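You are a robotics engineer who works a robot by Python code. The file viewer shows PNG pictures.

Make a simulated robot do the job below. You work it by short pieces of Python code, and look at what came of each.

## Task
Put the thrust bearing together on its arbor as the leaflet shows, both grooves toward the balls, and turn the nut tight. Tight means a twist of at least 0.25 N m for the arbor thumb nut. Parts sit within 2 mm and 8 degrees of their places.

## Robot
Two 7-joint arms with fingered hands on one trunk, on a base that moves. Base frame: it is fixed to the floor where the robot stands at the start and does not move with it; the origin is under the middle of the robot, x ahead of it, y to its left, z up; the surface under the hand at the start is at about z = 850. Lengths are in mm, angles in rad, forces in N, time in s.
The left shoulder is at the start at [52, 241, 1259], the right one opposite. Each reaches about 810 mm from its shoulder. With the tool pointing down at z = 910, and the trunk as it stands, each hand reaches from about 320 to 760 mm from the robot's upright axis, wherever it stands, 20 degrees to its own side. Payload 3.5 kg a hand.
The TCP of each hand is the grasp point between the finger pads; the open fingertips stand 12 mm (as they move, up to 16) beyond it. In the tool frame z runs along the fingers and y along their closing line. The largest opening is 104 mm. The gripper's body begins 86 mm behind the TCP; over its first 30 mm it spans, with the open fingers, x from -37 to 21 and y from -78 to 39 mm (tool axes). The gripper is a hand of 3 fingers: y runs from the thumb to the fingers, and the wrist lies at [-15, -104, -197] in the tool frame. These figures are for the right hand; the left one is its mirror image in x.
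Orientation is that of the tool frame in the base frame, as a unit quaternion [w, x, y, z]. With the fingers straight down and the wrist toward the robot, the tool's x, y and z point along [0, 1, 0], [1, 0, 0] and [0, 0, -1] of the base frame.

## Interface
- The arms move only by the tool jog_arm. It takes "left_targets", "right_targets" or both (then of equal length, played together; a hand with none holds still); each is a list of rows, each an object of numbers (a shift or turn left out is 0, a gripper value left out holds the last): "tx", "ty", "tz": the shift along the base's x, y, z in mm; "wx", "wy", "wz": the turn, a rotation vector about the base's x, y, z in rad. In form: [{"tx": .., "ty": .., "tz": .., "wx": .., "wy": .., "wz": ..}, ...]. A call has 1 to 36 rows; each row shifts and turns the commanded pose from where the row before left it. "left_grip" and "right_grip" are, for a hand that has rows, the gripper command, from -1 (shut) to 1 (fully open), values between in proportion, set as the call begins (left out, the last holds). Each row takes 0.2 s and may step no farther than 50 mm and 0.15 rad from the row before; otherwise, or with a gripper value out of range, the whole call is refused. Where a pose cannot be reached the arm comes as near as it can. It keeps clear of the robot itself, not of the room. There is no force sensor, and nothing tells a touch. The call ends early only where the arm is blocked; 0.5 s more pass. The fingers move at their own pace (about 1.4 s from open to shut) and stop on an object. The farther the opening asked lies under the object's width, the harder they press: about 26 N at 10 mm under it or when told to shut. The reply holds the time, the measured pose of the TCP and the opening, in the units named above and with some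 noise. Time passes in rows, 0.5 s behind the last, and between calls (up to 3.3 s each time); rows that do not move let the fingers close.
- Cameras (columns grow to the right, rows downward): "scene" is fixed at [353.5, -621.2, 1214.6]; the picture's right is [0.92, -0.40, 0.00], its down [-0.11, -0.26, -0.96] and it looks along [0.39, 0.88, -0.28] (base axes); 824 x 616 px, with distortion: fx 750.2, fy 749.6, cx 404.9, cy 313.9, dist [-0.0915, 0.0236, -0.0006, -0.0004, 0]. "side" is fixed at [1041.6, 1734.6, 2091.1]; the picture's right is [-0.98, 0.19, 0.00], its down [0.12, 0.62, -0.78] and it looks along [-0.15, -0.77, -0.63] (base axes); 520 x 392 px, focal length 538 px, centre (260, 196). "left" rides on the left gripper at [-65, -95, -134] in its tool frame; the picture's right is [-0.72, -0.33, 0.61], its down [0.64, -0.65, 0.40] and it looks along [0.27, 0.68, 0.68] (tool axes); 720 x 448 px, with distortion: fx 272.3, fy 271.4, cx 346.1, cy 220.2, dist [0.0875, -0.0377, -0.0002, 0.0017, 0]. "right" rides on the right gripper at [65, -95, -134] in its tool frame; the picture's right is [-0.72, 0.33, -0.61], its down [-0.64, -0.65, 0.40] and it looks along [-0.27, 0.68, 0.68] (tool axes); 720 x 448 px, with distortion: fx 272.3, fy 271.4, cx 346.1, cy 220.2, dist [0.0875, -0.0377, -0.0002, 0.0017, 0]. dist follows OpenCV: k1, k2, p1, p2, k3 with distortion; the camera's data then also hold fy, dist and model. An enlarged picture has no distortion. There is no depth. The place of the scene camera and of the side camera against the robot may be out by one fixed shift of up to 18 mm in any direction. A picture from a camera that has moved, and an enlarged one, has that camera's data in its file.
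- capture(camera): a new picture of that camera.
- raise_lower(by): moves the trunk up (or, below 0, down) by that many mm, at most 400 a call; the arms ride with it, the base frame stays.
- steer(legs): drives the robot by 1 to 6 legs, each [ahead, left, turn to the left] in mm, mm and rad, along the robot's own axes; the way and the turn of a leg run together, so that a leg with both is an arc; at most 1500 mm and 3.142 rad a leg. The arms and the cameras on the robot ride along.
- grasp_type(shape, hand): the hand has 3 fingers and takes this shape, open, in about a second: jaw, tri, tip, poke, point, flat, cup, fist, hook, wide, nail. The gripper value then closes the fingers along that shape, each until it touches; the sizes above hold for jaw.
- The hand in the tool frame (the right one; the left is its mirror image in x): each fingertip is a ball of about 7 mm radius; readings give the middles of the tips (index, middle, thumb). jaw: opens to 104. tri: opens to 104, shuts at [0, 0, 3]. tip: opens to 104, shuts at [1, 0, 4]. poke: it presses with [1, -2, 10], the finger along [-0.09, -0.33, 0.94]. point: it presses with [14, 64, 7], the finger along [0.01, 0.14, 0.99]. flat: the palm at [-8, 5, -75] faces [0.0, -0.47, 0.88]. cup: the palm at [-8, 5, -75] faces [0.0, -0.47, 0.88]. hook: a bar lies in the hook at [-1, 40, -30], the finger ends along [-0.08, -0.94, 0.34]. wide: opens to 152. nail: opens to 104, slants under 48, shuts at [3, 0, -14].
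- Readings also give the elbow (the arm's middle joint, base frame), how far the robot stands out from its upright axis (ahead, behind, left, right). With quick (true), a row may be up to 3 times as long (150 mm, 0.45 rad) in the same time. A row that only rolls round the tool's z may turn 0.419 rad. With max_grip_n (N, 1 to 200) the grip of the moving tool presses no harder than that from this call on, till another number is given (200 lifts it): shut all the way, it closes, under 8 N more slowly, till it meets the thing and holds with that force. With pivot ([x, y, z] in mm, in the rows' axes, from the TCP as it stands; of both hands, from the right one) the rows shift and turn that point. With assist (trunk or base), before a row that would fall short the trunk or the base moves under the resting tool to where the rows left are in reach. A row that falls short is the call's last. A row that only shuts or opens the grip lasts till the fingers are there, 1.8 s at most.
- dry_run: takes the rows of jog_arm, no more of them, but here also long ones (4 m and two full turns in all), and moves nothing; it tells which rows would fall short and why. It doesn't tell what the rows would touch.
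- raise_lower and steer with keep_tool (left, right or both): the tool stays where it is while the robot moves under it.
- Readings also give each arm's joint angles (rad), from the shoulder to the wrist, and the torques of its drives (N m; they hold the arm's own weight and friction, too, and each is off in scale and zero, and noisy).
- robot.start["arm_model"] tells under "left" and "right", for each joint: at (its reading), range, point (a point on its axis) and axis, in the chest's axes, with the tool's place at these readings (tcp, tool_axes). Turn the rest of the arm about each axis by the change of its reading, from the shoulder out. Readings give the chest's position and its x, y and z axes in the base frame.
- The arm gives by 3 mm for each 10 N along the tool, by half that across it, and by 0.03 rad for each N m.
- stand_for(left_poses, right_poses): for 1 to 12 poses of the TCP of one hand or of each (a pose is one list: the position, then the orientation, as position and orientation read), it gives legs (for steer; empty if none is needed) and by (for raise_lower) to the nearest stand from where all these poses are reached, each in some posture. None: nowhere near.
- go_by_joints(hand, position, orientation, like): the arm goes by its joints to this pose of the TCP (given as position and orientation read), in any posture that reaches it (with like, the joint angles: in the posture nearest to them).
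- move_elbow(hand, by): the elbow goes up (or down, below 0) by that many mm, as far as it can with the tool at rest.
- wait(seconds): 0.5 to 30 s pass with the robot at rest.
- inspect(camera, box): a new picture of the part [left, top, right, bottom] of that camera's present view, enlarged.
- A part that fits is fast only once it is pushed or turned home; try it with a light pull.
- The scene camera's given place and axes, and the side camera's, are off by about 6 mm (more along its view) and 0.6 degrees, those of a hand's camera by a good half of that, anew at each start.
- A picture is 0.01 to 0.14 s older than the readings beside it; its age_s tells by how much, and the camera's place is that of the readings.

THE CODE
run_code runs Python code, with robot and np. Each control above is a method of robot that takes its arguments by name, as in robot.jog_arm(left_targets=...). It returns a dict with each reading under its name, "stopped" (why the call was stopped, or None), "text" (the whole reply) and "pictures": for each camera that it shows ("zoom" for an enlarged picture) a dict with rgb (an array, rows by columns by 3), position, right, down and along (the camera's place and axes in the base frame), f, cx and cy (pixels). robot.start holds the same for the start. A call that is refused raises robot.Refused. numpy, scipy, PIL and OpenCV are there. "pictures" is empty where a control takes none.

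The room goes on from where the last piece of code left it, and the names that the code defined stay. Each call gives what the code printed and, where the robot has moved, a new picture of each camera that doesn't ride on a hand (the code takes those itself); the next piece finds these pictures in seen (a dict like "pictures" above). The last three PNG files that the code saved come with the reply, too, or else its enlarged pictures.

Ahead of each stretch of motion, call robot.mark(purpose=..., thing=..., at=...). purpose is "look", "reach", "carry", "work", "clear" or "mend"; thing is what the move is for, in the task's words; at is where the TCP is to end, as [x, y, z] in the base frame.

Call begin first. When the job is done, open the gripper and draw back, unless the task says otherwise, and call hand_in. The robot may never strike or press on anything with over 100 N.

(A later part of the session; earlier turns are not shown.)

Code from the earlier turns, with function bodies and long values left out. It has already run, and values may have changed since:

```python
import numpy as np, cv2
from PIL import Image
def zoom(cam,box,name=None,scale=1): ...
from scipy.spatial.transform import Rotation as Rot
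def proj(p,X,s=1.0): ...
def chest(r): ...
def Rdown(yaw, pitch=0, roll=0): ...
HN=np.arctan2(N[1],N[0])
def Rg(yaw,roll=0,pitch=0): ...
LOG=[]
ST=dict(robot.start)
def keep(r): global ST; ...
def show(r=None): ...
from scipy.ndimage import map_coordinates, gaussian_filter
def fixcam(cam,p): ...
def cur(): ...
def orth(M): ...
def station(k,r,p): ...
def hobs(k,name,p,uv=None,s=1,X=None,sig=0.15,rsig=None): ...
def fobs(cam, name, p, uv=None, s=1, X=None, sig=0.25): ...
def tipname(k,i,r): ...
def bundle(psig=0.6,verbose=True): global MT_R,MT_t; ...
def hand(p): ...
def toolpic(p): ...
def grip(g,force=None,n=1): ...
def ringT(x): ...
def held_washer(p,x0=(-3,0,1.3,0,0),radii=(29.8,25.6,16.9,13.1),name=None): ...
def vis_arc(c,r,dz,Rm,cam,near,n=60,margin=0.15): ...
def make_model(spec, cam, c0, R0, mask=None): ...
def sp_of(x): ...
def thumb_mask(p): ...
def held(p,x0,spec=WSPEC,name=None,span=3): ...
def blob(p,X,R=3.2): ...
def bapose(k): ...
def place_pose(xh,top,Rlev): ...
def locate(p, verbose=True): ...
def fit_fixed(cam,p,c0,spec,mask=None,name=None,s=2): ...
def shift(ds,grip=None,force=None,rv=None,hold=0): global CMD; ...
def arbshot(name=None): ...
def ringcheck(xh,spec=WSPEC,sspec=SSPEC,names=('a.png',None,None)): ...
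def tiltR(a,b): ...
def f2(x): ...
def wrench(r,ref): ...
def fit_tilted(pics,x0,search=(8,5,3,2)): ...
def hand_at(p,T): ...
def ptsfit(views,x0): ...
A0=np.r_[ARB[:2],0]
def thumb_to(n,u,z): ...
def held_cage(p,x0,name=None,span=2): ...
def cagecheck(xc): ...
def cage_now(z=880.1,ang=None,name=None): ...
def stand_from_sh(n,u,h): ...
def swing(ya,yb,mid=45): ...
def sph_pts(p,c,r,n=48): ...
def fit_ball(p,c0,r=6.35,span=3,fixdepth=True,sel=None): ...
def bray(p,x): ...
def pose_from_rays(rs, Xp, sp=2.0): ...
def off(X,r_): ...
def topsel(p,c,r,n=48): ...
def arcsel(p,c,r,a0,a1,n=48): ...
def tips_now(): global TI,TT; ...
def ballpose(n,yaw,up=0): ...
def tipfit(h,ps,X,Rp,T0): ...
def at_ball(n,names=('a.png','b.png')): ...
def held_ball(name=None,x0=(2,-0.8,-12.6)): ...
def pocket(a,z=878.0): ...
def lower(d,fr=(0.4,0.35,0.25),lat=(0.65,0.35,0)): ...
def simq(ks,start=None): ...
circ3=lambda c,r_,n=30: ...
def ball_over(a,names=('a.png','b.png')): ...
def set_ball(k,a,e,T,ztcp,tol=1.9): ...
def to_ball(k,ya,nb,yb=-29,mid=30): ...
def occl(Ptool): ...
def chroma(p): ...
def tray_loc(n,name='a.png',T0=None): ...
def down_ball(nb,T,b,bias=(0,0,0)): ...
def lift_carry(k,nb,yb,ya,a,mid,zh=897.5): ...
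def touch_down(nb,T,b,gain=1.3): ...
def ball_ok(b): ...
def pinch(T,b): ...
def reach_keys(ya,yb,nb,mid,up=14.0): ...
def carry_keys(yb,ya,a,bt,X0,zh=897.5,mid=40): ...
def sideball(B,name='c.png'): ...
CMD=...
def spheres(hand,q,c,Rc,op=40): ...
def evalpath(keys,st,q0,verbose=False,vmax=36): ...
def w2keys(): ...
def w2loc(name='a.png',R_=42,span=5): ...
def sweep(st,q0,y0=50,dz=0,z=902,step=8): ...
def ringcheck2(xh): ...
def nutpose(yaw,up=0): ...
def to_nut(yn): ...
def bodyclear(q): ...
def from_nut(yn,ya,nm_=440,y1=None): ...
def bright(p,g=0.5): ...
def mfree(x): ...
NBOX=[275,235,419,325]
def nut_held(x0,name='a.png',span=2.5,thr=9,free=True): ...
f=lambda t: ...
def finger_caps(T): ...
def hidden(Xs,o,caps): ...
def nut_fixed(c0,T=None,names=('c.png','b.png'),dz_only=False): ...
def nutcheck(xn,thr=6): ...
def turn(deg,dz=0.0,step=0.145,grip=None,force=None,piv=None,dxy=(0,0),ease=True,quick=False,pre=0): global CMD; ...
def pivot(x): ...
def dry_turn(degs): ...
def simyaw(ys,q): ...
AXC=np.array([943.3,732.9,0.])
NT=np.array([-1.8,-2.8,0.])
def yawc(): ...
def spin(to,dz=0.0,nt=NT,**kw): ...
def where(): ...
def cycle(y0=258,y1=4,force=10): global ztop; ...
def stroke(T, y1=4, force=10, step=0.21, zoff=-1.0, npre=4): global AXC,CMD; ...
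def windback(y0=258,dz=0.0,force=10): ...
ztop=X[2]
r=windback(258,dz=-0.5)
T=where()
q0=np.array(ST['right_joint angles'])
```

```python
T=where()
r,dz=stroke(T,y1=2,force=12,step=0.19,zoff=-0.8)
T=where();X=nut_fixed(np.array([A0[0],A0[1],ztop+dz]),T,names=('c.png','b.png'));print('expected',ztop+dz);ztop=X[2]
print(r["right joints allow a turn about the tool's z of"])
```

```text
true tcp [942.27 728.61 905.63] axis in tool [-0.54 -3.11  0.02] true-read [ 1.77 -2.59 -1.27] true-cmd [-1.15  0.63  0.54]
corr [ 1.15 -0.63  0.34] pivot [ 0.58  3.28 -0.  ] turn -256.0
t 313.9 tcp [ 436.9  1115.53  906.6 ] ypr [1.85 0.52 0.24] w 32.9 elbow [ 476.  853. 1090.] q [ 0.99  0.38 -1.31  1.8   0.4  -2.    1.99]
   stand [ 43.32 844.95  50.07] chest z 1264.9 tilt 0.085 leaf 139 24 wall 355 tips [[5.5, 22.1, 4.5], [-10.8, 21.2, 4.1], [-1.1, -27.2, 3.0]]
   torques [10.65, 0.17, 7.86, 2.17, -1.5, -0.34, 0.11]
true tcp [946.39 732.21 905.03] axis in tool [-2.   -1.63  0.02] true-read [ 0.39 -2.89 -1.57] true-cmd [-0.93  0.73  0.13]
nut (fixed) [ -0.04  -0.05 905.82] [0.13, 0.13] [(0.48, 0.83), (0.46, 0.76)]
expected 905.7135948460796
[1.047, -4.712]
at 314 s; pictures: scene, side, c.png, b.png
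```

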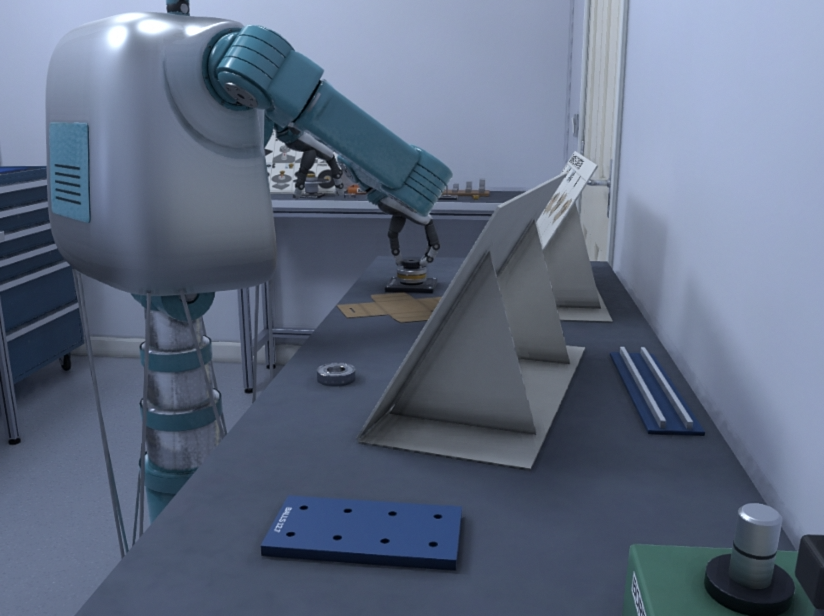

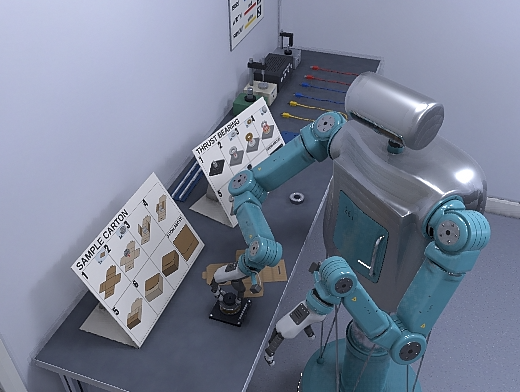

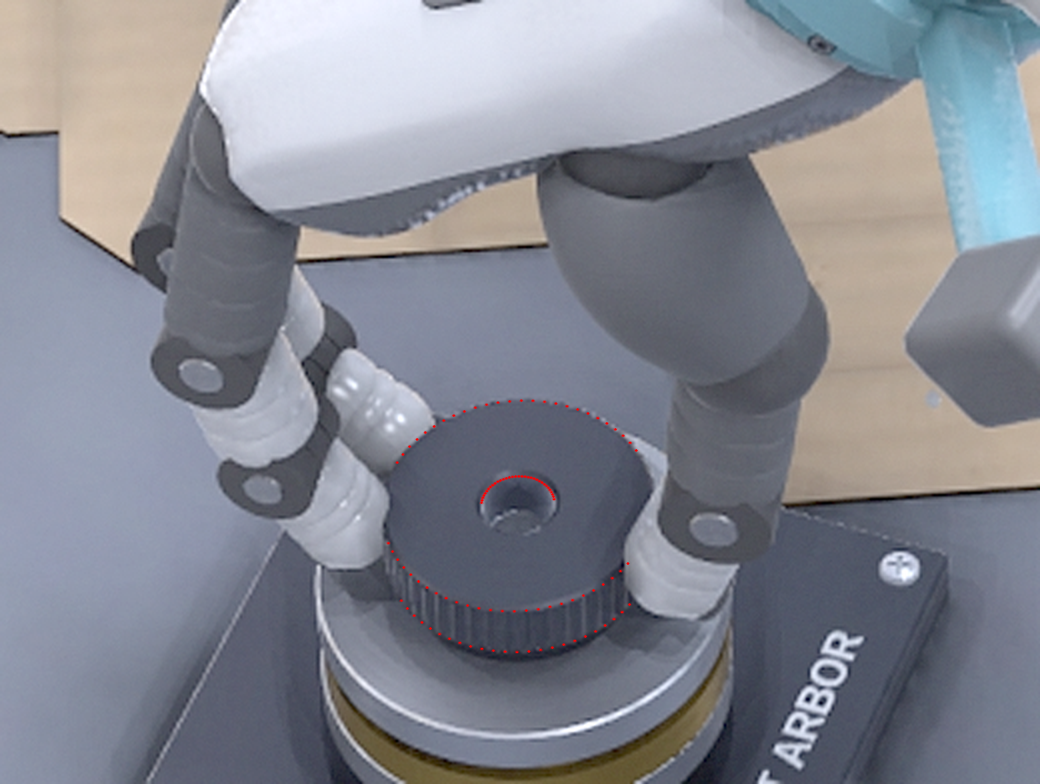

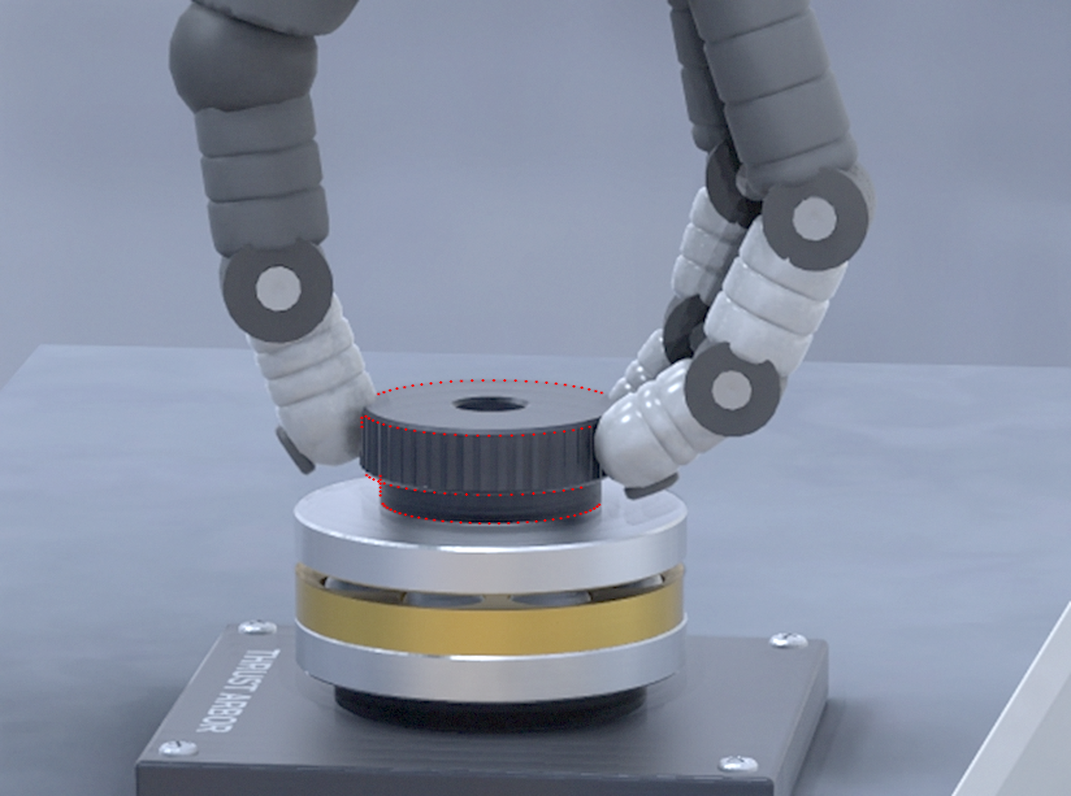

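```python
r=windback(258,dz=-0.2,force=12)
print(r["right joints allow a turn about the tool's z of"])
T=where();X=nut_fixed(np.array([A0[0],A0[1],ztop]),T,names=(None,'b.png'))
print(NBOX)
```

```text
turn 256.0 pivot [-3.32 -0.23 -0.  ] dxy [0. 0.]
t 319.3 tcp [ 437.07 1108.41  906.6 ] ypr [-102.16    0.36   -0.06] w 62.9 elbow [ 458.  949. 1194.] q [ 1.44  0.13 -1.78  0.96  1.76 -1.85 -2.78]
   stand [ 43.32 844.95  50.07] chest z 1264.5 tilt 0.086 leaf 169 29 wall 345 tips [[7.0, 39.1, 3.8], [-10.3, 39.5, 4.4], [-0.3, -40.1, 3.2]]
   torques [12.56, -0.17, 5.27, 0.36, 0.03, -0.86, 0.0]
[5.411, -0.349]
true tcp [943.98 727.26 905.71] axis in tool [-2.72 -2.92  0.02] true-read [ 1.48 -1.64 -0.89] true-cmd [ 0.56 -0.71  1.01]
nut (fixed) [ -0.18  -0.   905.82] [0.2, 0.2] [(0.41, 0.71), (0.49, 0.79)]
[275, 235, 419, 325]
at 319 s; pictures: scene, side, b.png
```

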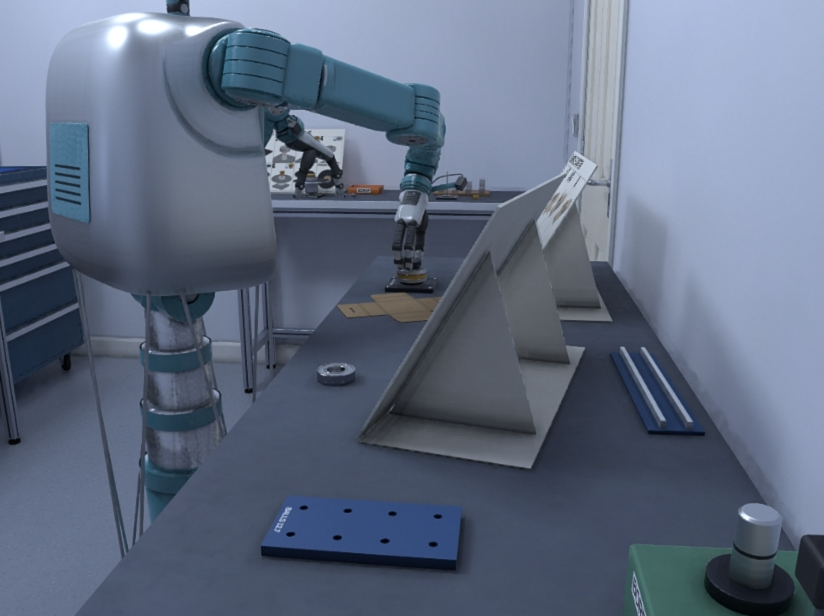

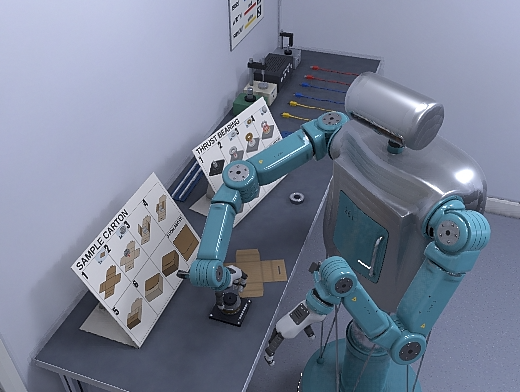

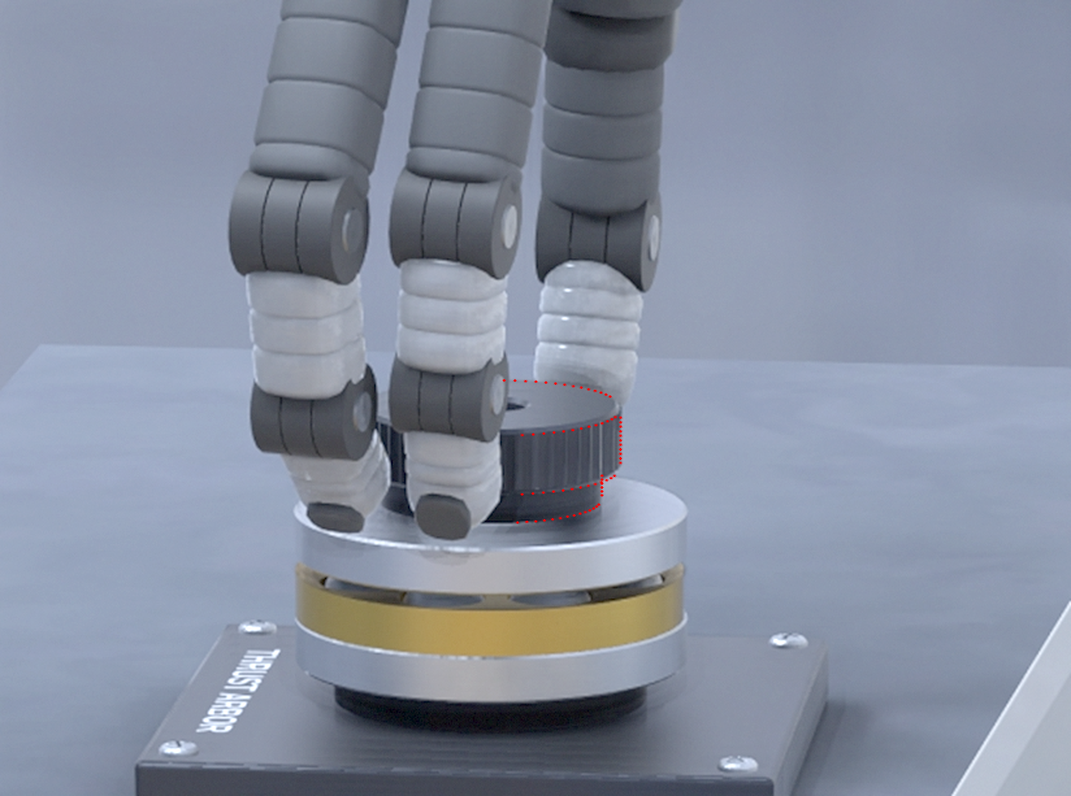

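```python
def knurl(T,z,cams=(('side',[212,280,248,307]),('scene',[391,250,431,280])),nrep=2,name=None):
    caps=finger_caps(T) if T is not None else [];out={};ims=[]
    for cam,bx in cams:
        S=[]
        for k in range(nrep):
            p=fixcam(cam,zoom(cam,bx));o=p['position'];a0=np.degrees(np.arctan2(o[1]-A0[1],o[0]-A0[0]));a=np.round(a0)+np.arange(-58,58,0.25)
            zs=z-np.arange(2.5,8.6,0.25);g=p['rgb'].astype(float).mean(2)
            P=np.array([[A0[0]+19.5*np.cos(np.radians(t)),A0[1]+19.5*np.sin(np.radians(t)),zz] for zz in zs for t in a]);uv=proj(p,P)
            I=map_coordinates(g,[uv[:,1],uv[:,0]],order=1).reshape(len(zs),-1)
            hid=hidden(P,o,[(c1,c2,r_+1.5) for c1,c2,r_ in caps]).reshape(len(zs),-1).any(0) if caps else np.zeros(len(a),bool)
            S.append(I)
        I=np.mean(S,0);s=I.mean(0);hid|=gaussian_filter(s,3)>np.median(s[~hid])*1.5 if (~hid).any() else hid
        w=(~hid).astype(float);hp=(s-gaussian_filter(s*w,18)/np.maximum(gaussian_filter(w,18),1e-3))*w
        out[cam]=(a,hp,w);ims.append(np.clip((I-I[:,~hid].mean() if (~hid).any() else I)*5+128,0,255))
    if name: Image.fromarray(np.vstack(ims).astype(np.uint8)).resize((1392,300)).save(name)
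    return out
def kphase(K,n):
    o={}
    for cam,(a,hp,w) in K.items():
        c_=(hp*np.exp(-1j*n*np.radians(a))).sum()/max(w.sum(),1);o[cam]=(round(float(-np.degrees(np.angle(c_))/n%(360/n)),2),round(float(abs(c_)),2),int(w.sum()))
    return o
K0=knurl(T,ztop,name='a.png')
for n in range(24,80,2): print(n,kphase(K0,n))
```

```text
24 {'side': (13.47, 0.22, 367), 'scene': (12.51, 0.12, 159)}
26 {'side': (13.71, 0.08, 367), 'scene': (7.23, 0.18, 159)}
28 {'side': (2.68, 0.27, 367), 'scene': (2.27, 0.25, 159)}
30 {'side': (6.97, 0.18, 367), 'scene': (9.7, 0.34, 159)}
32 {'side': (3.59, 0.19, 367), 'scene': (4.81, 0.4, 159)}
34 {'side': (7.45, 0.45, 367), 'scene': (0.42, 0.39, 159)}
36 {'side': (0.76, 0.29, 367), 'scene': (6.6, 0.29, 159)}
38 {'side': (8.92, 0.26, 367), 'scene': (3.86, 0.12, 159)}
40 {'side': (3.2, 0.52, 367), 'scene': (1.98, 0.34, 159)}
42 {'side': (7.96, 0.32, 367), 'scene': (7.19, 0.73, 159)}
44 {'side': (3.8, 0.72, 367), 'scene': (3.55, 1.09, 159)}
46 {'side': (6.38, 0.58, 367), 'scene': (0.18, 1.34, 159)}
48 {'side': (6.87, 0.57, 367), 'scene': (4.59, 1.42, 159)}
50 {'side': (1.68, 1.11, 367), 'scene': (1.47, 1.29, 159)}
52 {'side': (4.32, 0.75, 367), 'scene': (5.57, 0.99, 159)}
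54 {'side': (2.23, 0.19, 367), 'scene': (2.88, 0.61, 159)}
56 {'side': (5.42, 0.43, 367), 'scene': (0.93, 0.38, 159)}
58 {'side': (2.38, 0.11, 367), 'scene': (5.33, 0.48, 159)}
60 {'side': (0.25, 0.31, 367), 'scene': (2.96, 0.61, 159)}
62 {'side': (2.57, 0.25, 367), 'scene': (0.6, 0.59, 159)}
64 {'side': (0.2, 0.07, 367), 'scene': (4.05, 0.45, 159)}
66 {'side': (3.32, 0.1, 367), 'scene': (2.06, 0.27, 159)}
68 {'side': (1.93, 0.07, 367), 'scene': (0.65, 0.22, 159)}
70 {'side': (4.01, 0.16, 367), 'scene': (4.12, 0.3, 159)}
72 {'side': (4.96, 0.09, 367), 'scene': (2.15, 0.33, 159)}
74 {'side': (0.89, 0.15, 367), 'scene': (0.31, 0.27, 159)}
76 {'side': (2.8, 0.09, 367), 'scene': (3.58, 0.2, 159)}
78 {'side': (1.1, 0.14, 367), 'scene': (2.16, 0.25, 159)}
at 319 s; pictures: a.png
```

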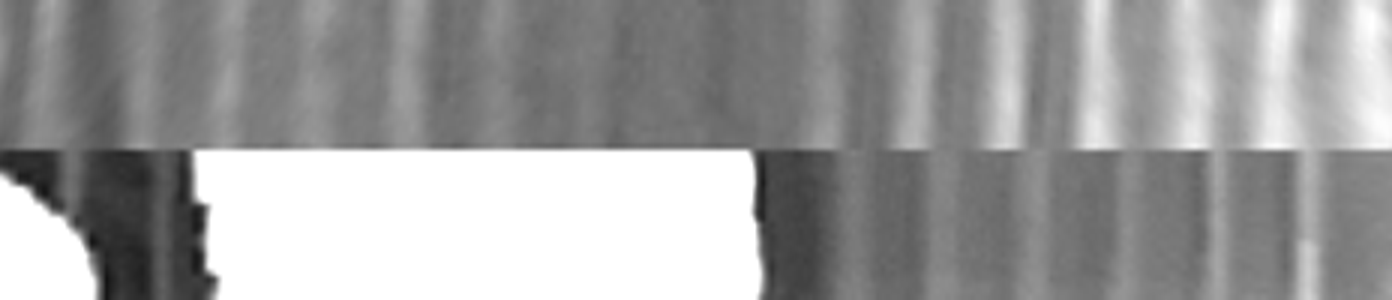

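```python
r,dz=stroke(T,y1=66,force=200,step=0.17,zoff=-0.7)
T=where();X=nut_fixed(np.array([A0[0],A0[1],ztop+dz]),T,names=('c.png','b.png'));print('expected',ztop+dz);ztop=X[2]
K1=knurl(T,ztop,name='a.png');T1=T;R1=r
```

```text
corr [-0.56  0.71 -0.61] pivot [ 0.58  3.28 -0.  ] turn -192.0
t 324.8 tcp [ 435.12 1115.4   904.2 ] ypr [65.48  0.44  0.37] w 29.1 elbow [ 533.  769. 1150.] q [ 1.17  0.76 -1.55  2.02  0.53 -1.14  1.18]
   stand [ 43.32 844.95  50.07] chest z 1264.8 tilt 0.086 leaf 108 18 wall 292 tips [[5.8, 21.4, 2.7], [-11.0, 19.9, 2.9], [-0.5, -26.0, 2.6]]
   torques [9.44, -0.59, 9.81, 3.39, -0.4, 2.14, 0.19]
true tcp [944.58 733.91 904.52] axis in tool [-1.85 -1.99  0.01] true-read [ 0.18 -1.99  0.32] true-cmd [-0.67 -0.43  0.21]
nut (fixed) [ -0.31  -0.11 905.04] [0.12, 0.12] [(0.42, 0.73), (0.49, 0.75)]
expected 905.0162138460976
at 325 s; pictures: scene, side, c.png, b.png, a.png
```

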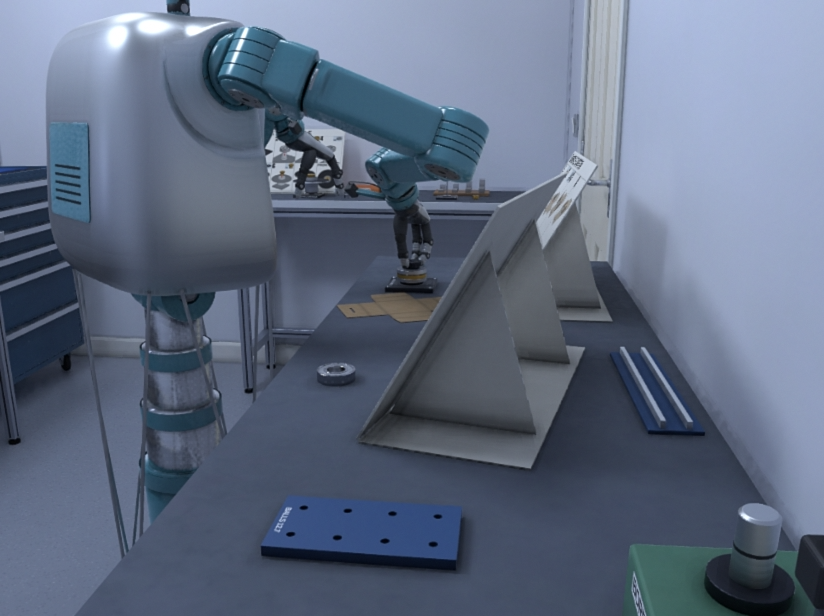

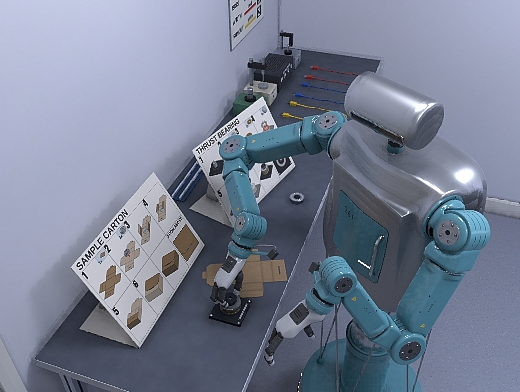

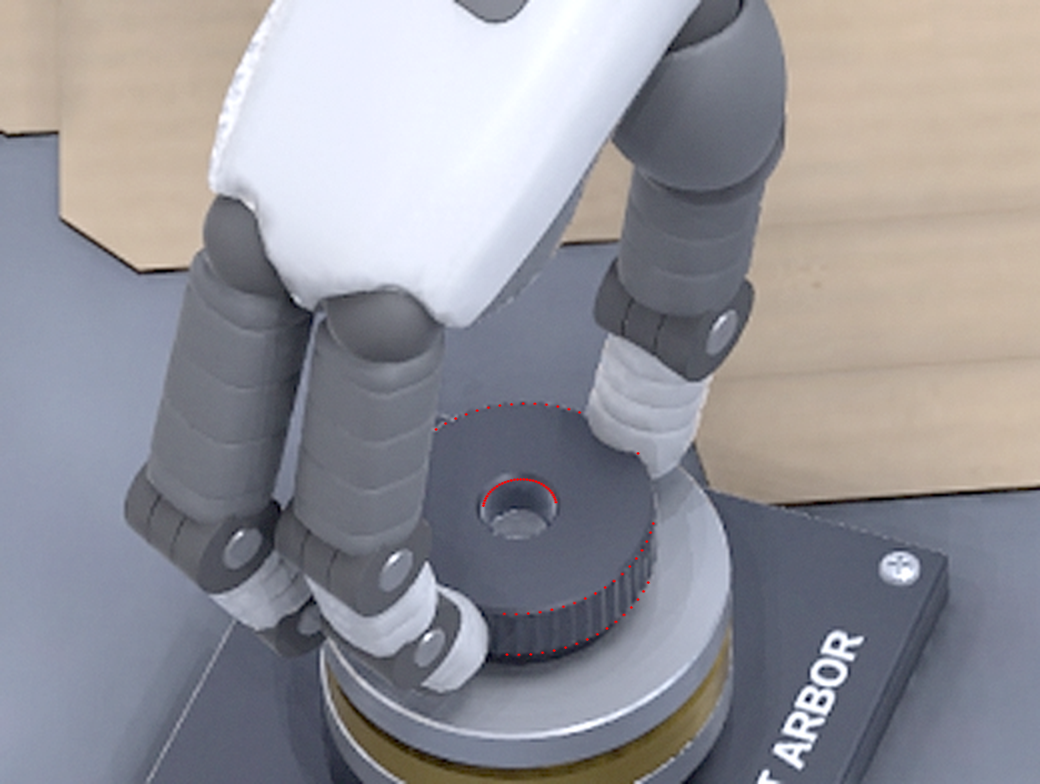

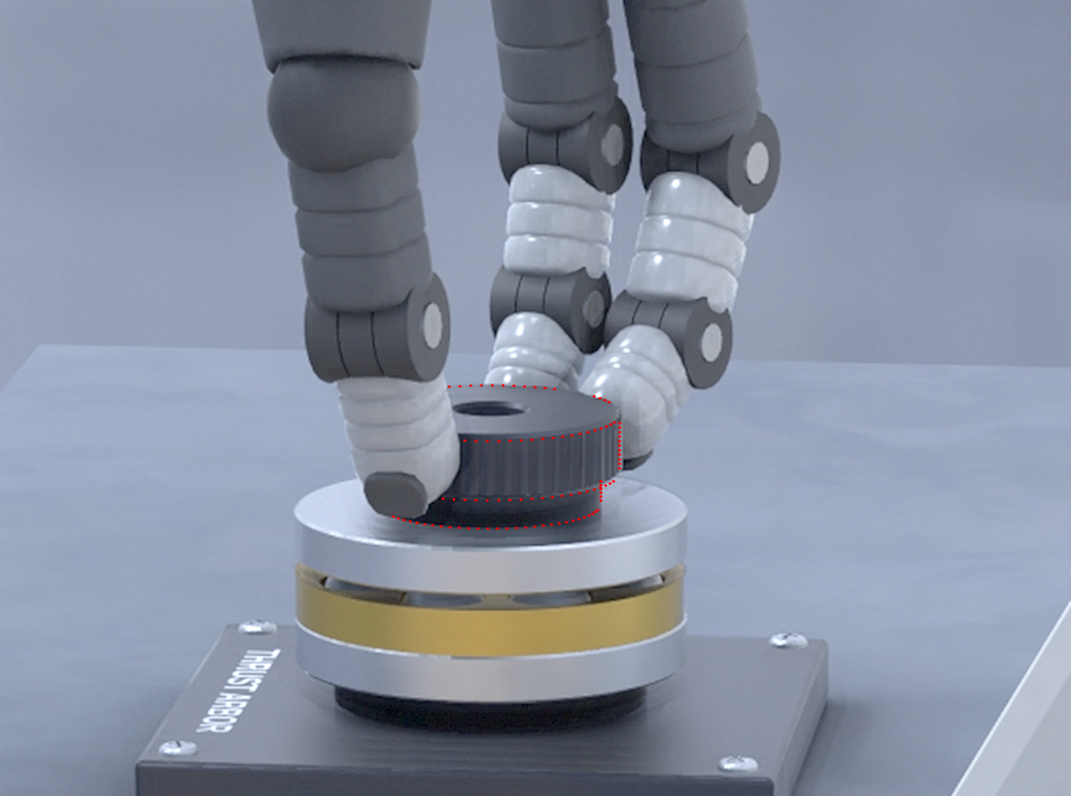

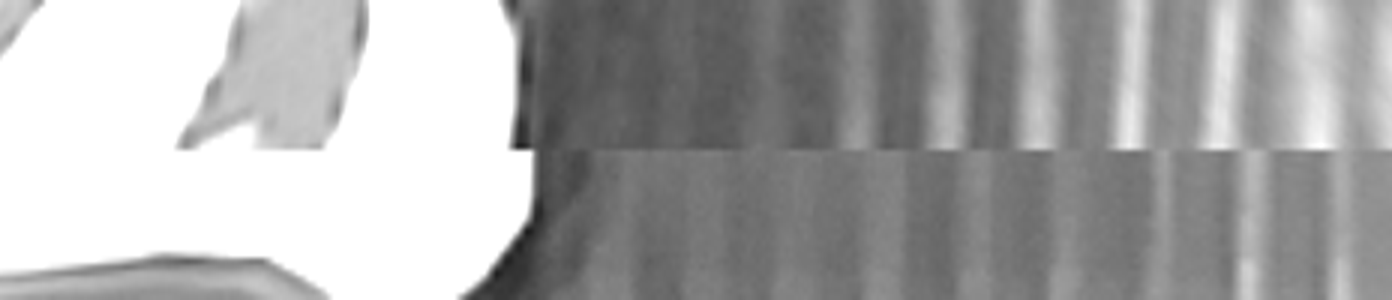

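```python
def kshift(Ka,Kb):
    o={}
    for cam in Ka:
        a,h1,w1=Ka[cam];_,h2,w2=Kb[cam];w=w1*w2*(a>a.mean()+8)*(a<a.mean()+50)
        if w.sum()<40: o[cam]=None;continue
        c1=(h1*w*np.exp(-48j*np.radians(a))).sum();c2=(h2*w*np.exp(-48j*np.radians(a))).sum()
        o[cam]=(round(float(-np.degrees(np.angle(c2/c1))/48),2),int(w.sum()),round(float(abs(c2)/w.sum()),2))
    return o
def yawT(T): return np.degrees(Rot.from_matrix(T[1]@Rdown(HN).T).as_euler('ZYX')[0])
print(kshift(K0,K1),yawT(T1))
H1=zoom('right',[255,215,435,345]);Image.fromarray(bright(H1)['rgb']).save('h1.png')
robot.mark(purpose='work',thing='thumb nut',at=[float(v) for v in (AXC-Rg(40)@NT+[0,0,CMD[0][2]])])
r=turn(-26.25,dz=-0.1,step=0.1,piv=pivot([-1.85,-2.3]))
T=where();X=nut_fixed(np.array([A0[0],A0[1],ztop-0.1]),T,names=(None,'b.png'));print('before',ztop)
K2=knurl(T,X[2],name='a.png');T2=T;R2=r;d=yawT(T2)-yawT(T1);print('hand turned',d,'mod',(d+3.75)%7.5-3.75,'knurl',kshift(K1,K2))
H2=zoom('right',[255,215,435,345]);Image.fromarray(np.hstack([bright(H1)['rgb'],bright(H2)['rgb']])).save('c.png')
```

```text
{'side': (2.83, 92, 2.77), 'scene': (2.48, 127, 1.45)} 65.43583391237772
t 326.2 tcp [ 436.26 1113.28  905.2 ] ypr [39.44  0.28  0.3 ] w 29.1 elbow [ 520.  804. 1130.] q [ 1.11  0.62 -1.5   2.    0.43 -1.53  1.58]
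   stand [ 43.32 844.95  50.07] chest z 1264.7 tilt 0.086 leaf 118 18 wall 310 tips [[6.4, 21.0, 4.0], [-12.1, 20.3, 2.9], [0.1, -25.3, 2.6]]
   torques [10.14, -1.53, 9.01, 2.92, -1.1, 1.45, 0.25]
true tcp [945.54 733.11 904.33] axis in tool [-1.6  -1.8   0.01] true-read [ 1.24 -0.39 -0.87] true-cmd [-0.88 -0.57  0.12]
nut (fixed) [ -0.26  -0.09 904.86] [0.15, 0.15] [(0.41, 0.75), (0.47, 0.6)]
before 905.0407137589705
hand turned -25.947242094649084 mod -3.4472420946490843 knurl {'side': (2.36, 110, 1.44), 'scene': (2.5, 168, 1.14)}
at 326 s; pictures: scene, side, b.png, a.png, c.png
```

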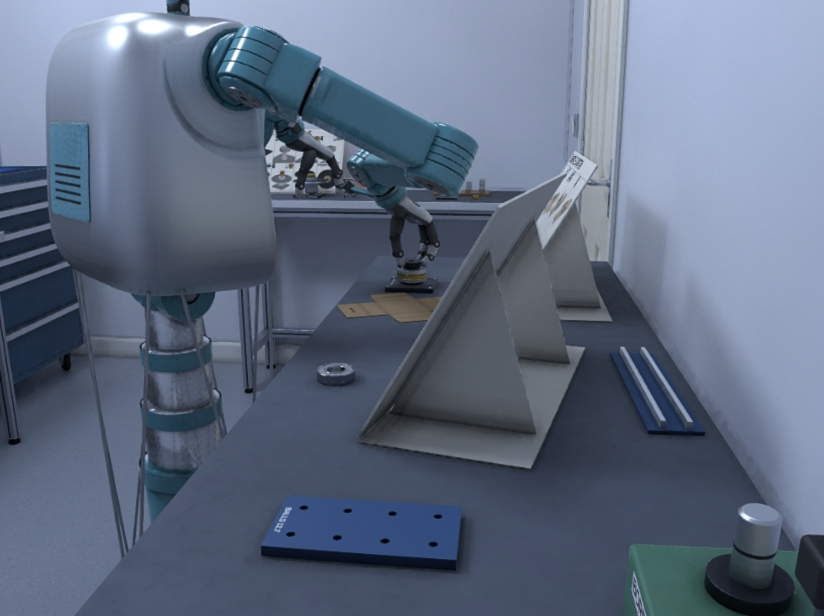

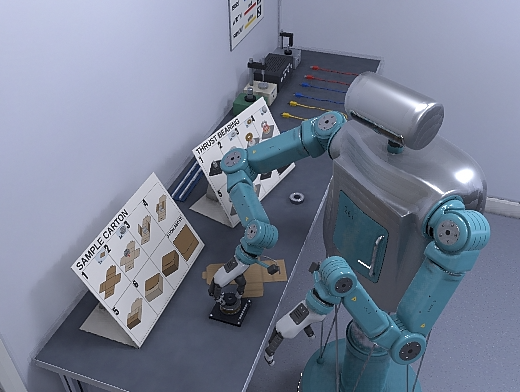

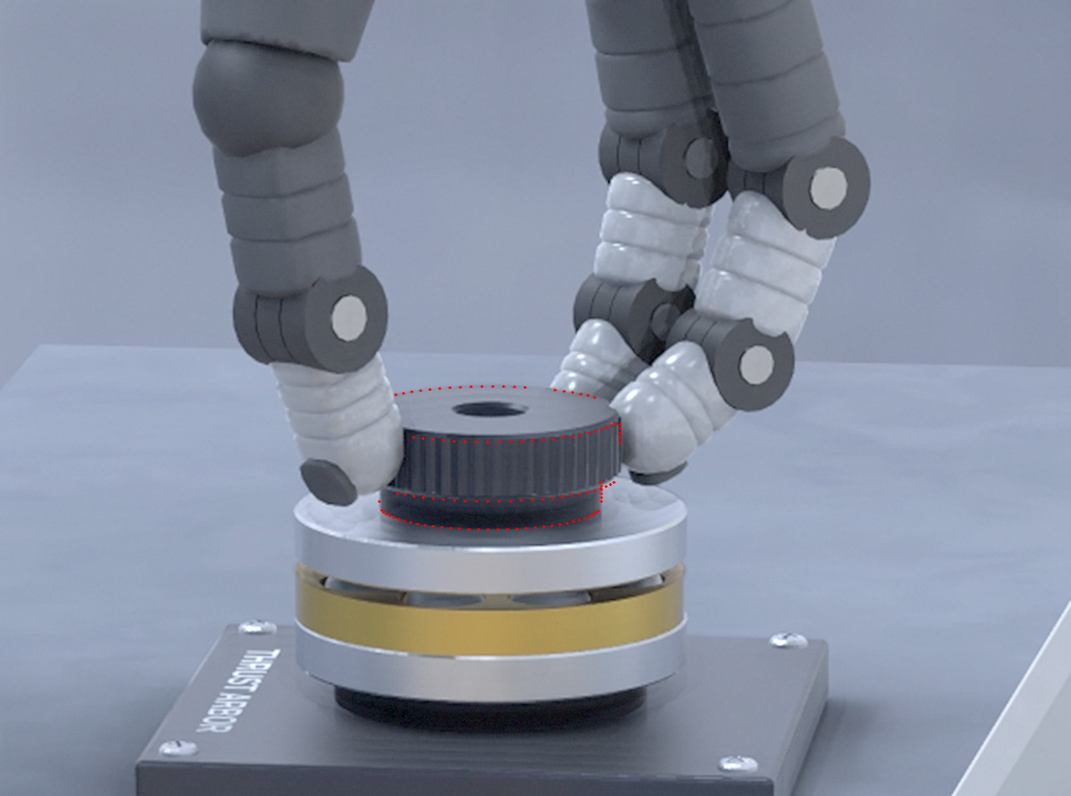

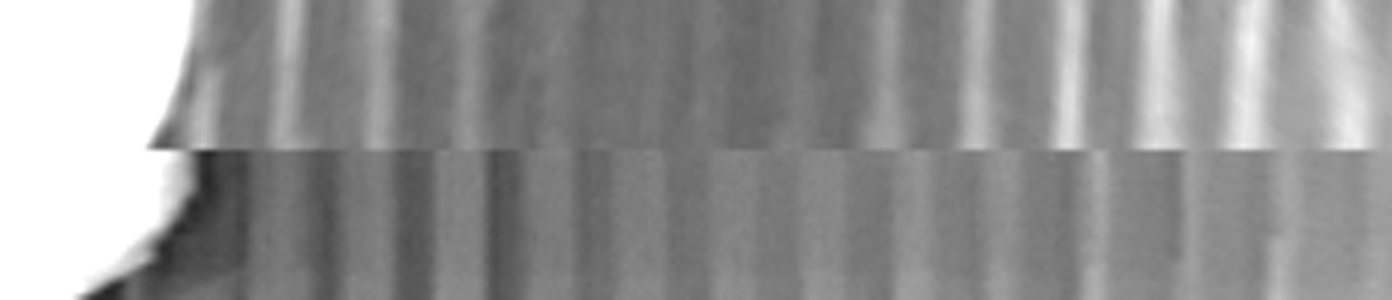

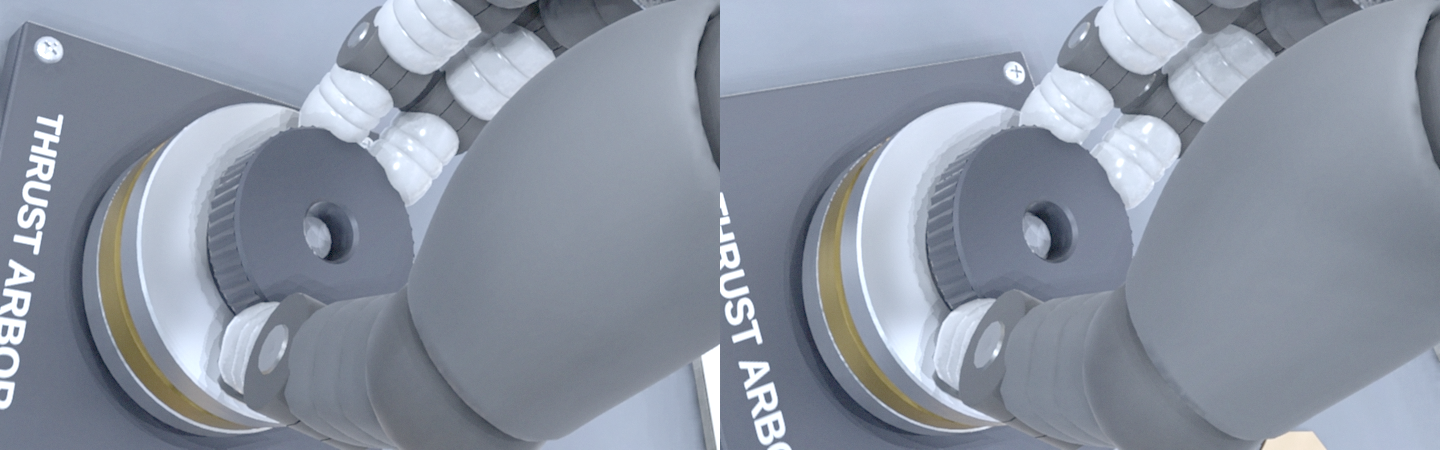

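```python
robot.mark(purpose='work',thing='thumb nut',at=[float(v) for v in (AXC-Rg(21)@NT+[0,0,CMD[0][2]])])
r=turn(-18.75,dz=0,step=0.08,piv=pivot([-1.7,-2.2]))
T=where();X=nut_fixed(np.array([A0[0],A0[1],904.85]),T,names=(None,'b.png'))
K3=knurl(T,904.86,name='a.png');T3=T;R3=r;d=yawT(T3)-yawT(T2);print('hand turned',d,'mod',(d+3.75)%7.5-3.75,'knurl',kshift(K2,K3))
H3=zoom('right',[255,215,435,345]);Image.fromarray(np.hstack([bright(H2)['rgb'],bright(H3)['rgb']])).save('c.png')
```

```text
t 327.7 tcp [ 436.77 1113.01  905.1 ] ypr [20.78  0.22  0.29] w 29.1 elbow [ 503.  832. 1108.] q [ 1.06  0.5  -1.43  1.92  0.41 -1.78  1.81]
   stand [ 43.32 844.95  50.07] chest z 1264.7 tilt 0.086 leaf 133 18 wall 329 tips [[6.4, 21.0, 4.0], [-12.1, 20.3, 2.9], [0.1, -25.3, 2.6]]
   torques [9.93, -1.29, 9.13, 2.76, -1.48, 1.33, 0.22]
true tcp [945.9  732.53 904.23] axis in tool [-1.58 -1.66  0.01] true-read [ 1.3  -0.47 -0.87] true-cmd [-1.06 -0.43  0.03]
nut (fixed) [ -0.17  -0.05 904.86] [0.07, 0.07] [(0.45, 0.8), (0.58, 0.73)]
hand turned -18.454564826189905 mod -3.4545648261899053 knurl {'side': (-3.57, 91, 1.94), 'scene': (-3.58, 168, 0.6)}
at 328 s; pictures: scene, side, b.png, a.png, c.png
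```

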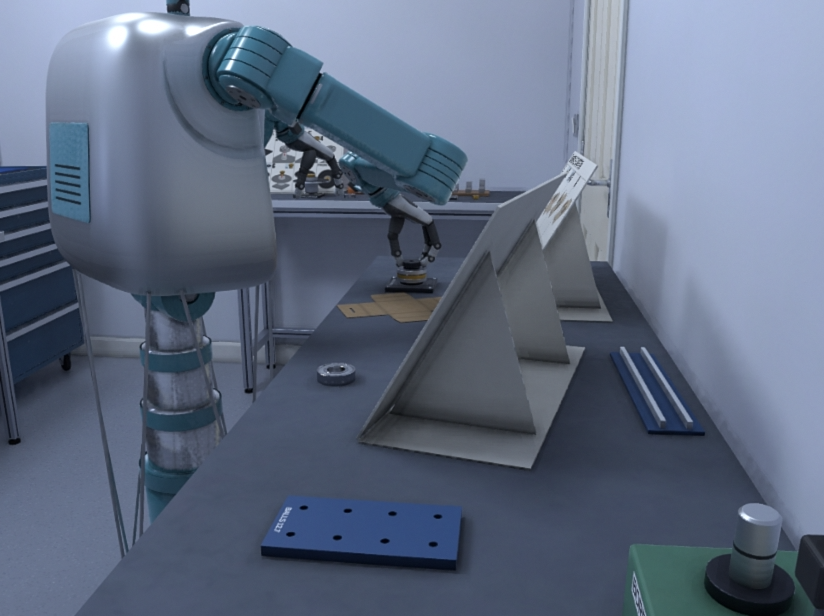

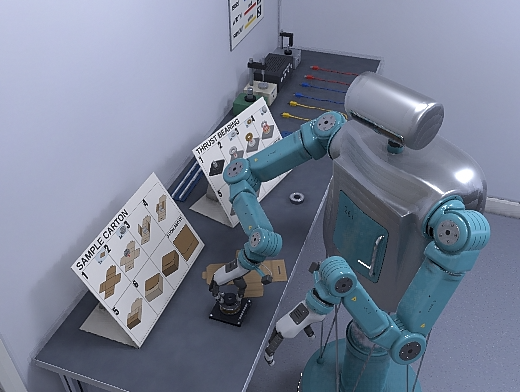

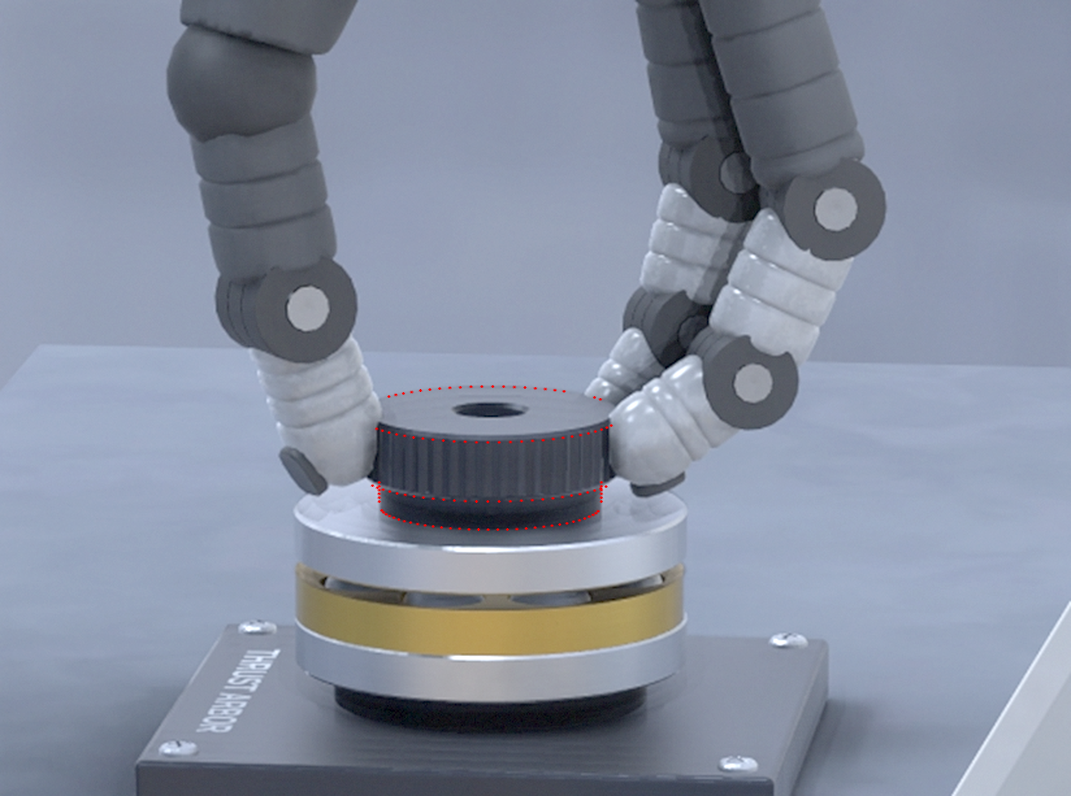

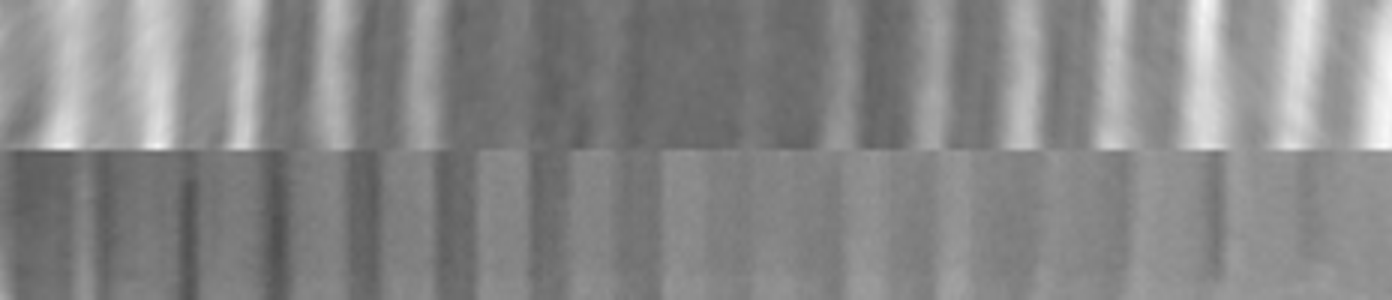

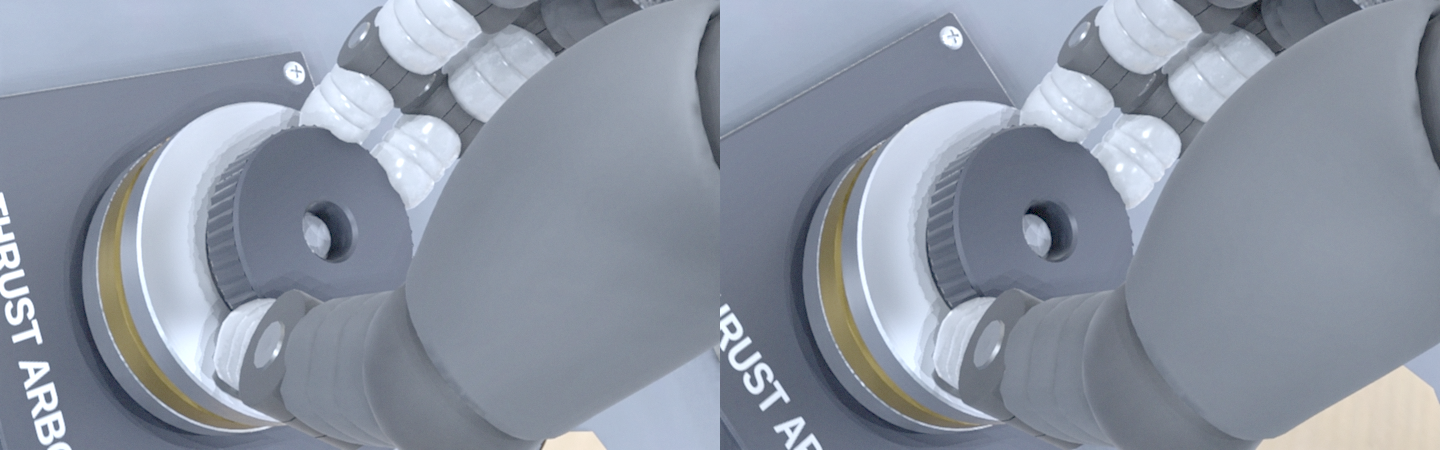

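```python
def tstep(deg,step=0.08,nt=(-1.6,-2.0)):
    global Kp,Tp,Hp
    robot.mark(purpose='work',thing='thumb nut',at=[float(v) for v in (AXC-Rg(yawc()+deg)@NT+[0,0,CMD[0][2]])])
    r=turn(deg,dz=0,step=step,piv=pivot(nt))
    T=where();X=nut_fixed(np.array([A0[0],A0[1],904.8]),T,names=(None,'b.png'))
    K=knurl(T,904.8,name='a.png');d=yawT(T)-yawT(Tp);print('hand turned',d,'mod',(d+3.75)%7.5-3.75,'knurl',kshift(Kp,K))
    H=zoom('right',[255,215,435,345]);Image.fromarray(np.hstack([bright(Hp)['rgb'],bright(H)['rgb']])).save('c.png')
    Kp,Tp,Hp=K,T,H;return r,T,X
Kp,Tp,Hp=K3,T3,H3
r,T,X=tstep(-18.75)
print(r["right joints allow a turn about the tool's z of"])
```

```text
t 329.1 tcp [ 435.68 1113.29  904.9 ] ypr [2.1  0.53 0.49] w 28.8 elbow [ 479.  854. 1099.] q [ 1.03  0.39 -1.36  1.8   0.44 -1.97  2.03]
   stand [ 43.32 844.95  50.07] chest z 1264.2 tilt 0.085 leaf 139 24 wall 350 tips [[6.4, 21.0, 4.0], [-12.1, 20.3, 2.9], [-0.7, -25.0, 2.9]]
   torques [10.56, -2.21, 9.29, 3.11, -1.48, 1.65, 0.33]
true tcp [946.37 732.11 903.84] axis in tool [-1.9  -1.66  0.02] true-read [ 2.57 -1.69 -1.06] true-cmd [-0.86 -0.05 -0.36]
nut (fixed) [ -0.04  -0.01 904.77] [0.09, 0.09] [(0.44, 0.83), (0.58, 0.84)]
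hand turned -19.061302709277374 mod 3.438697290722626 knurl {'side': (-2.9, 94, 2.04), 'scene': (-2.29, 109, 0.26)}
[1.047, -4.712]
at 329 s; pictures: scene, side, b.png, a.png, c.png
```

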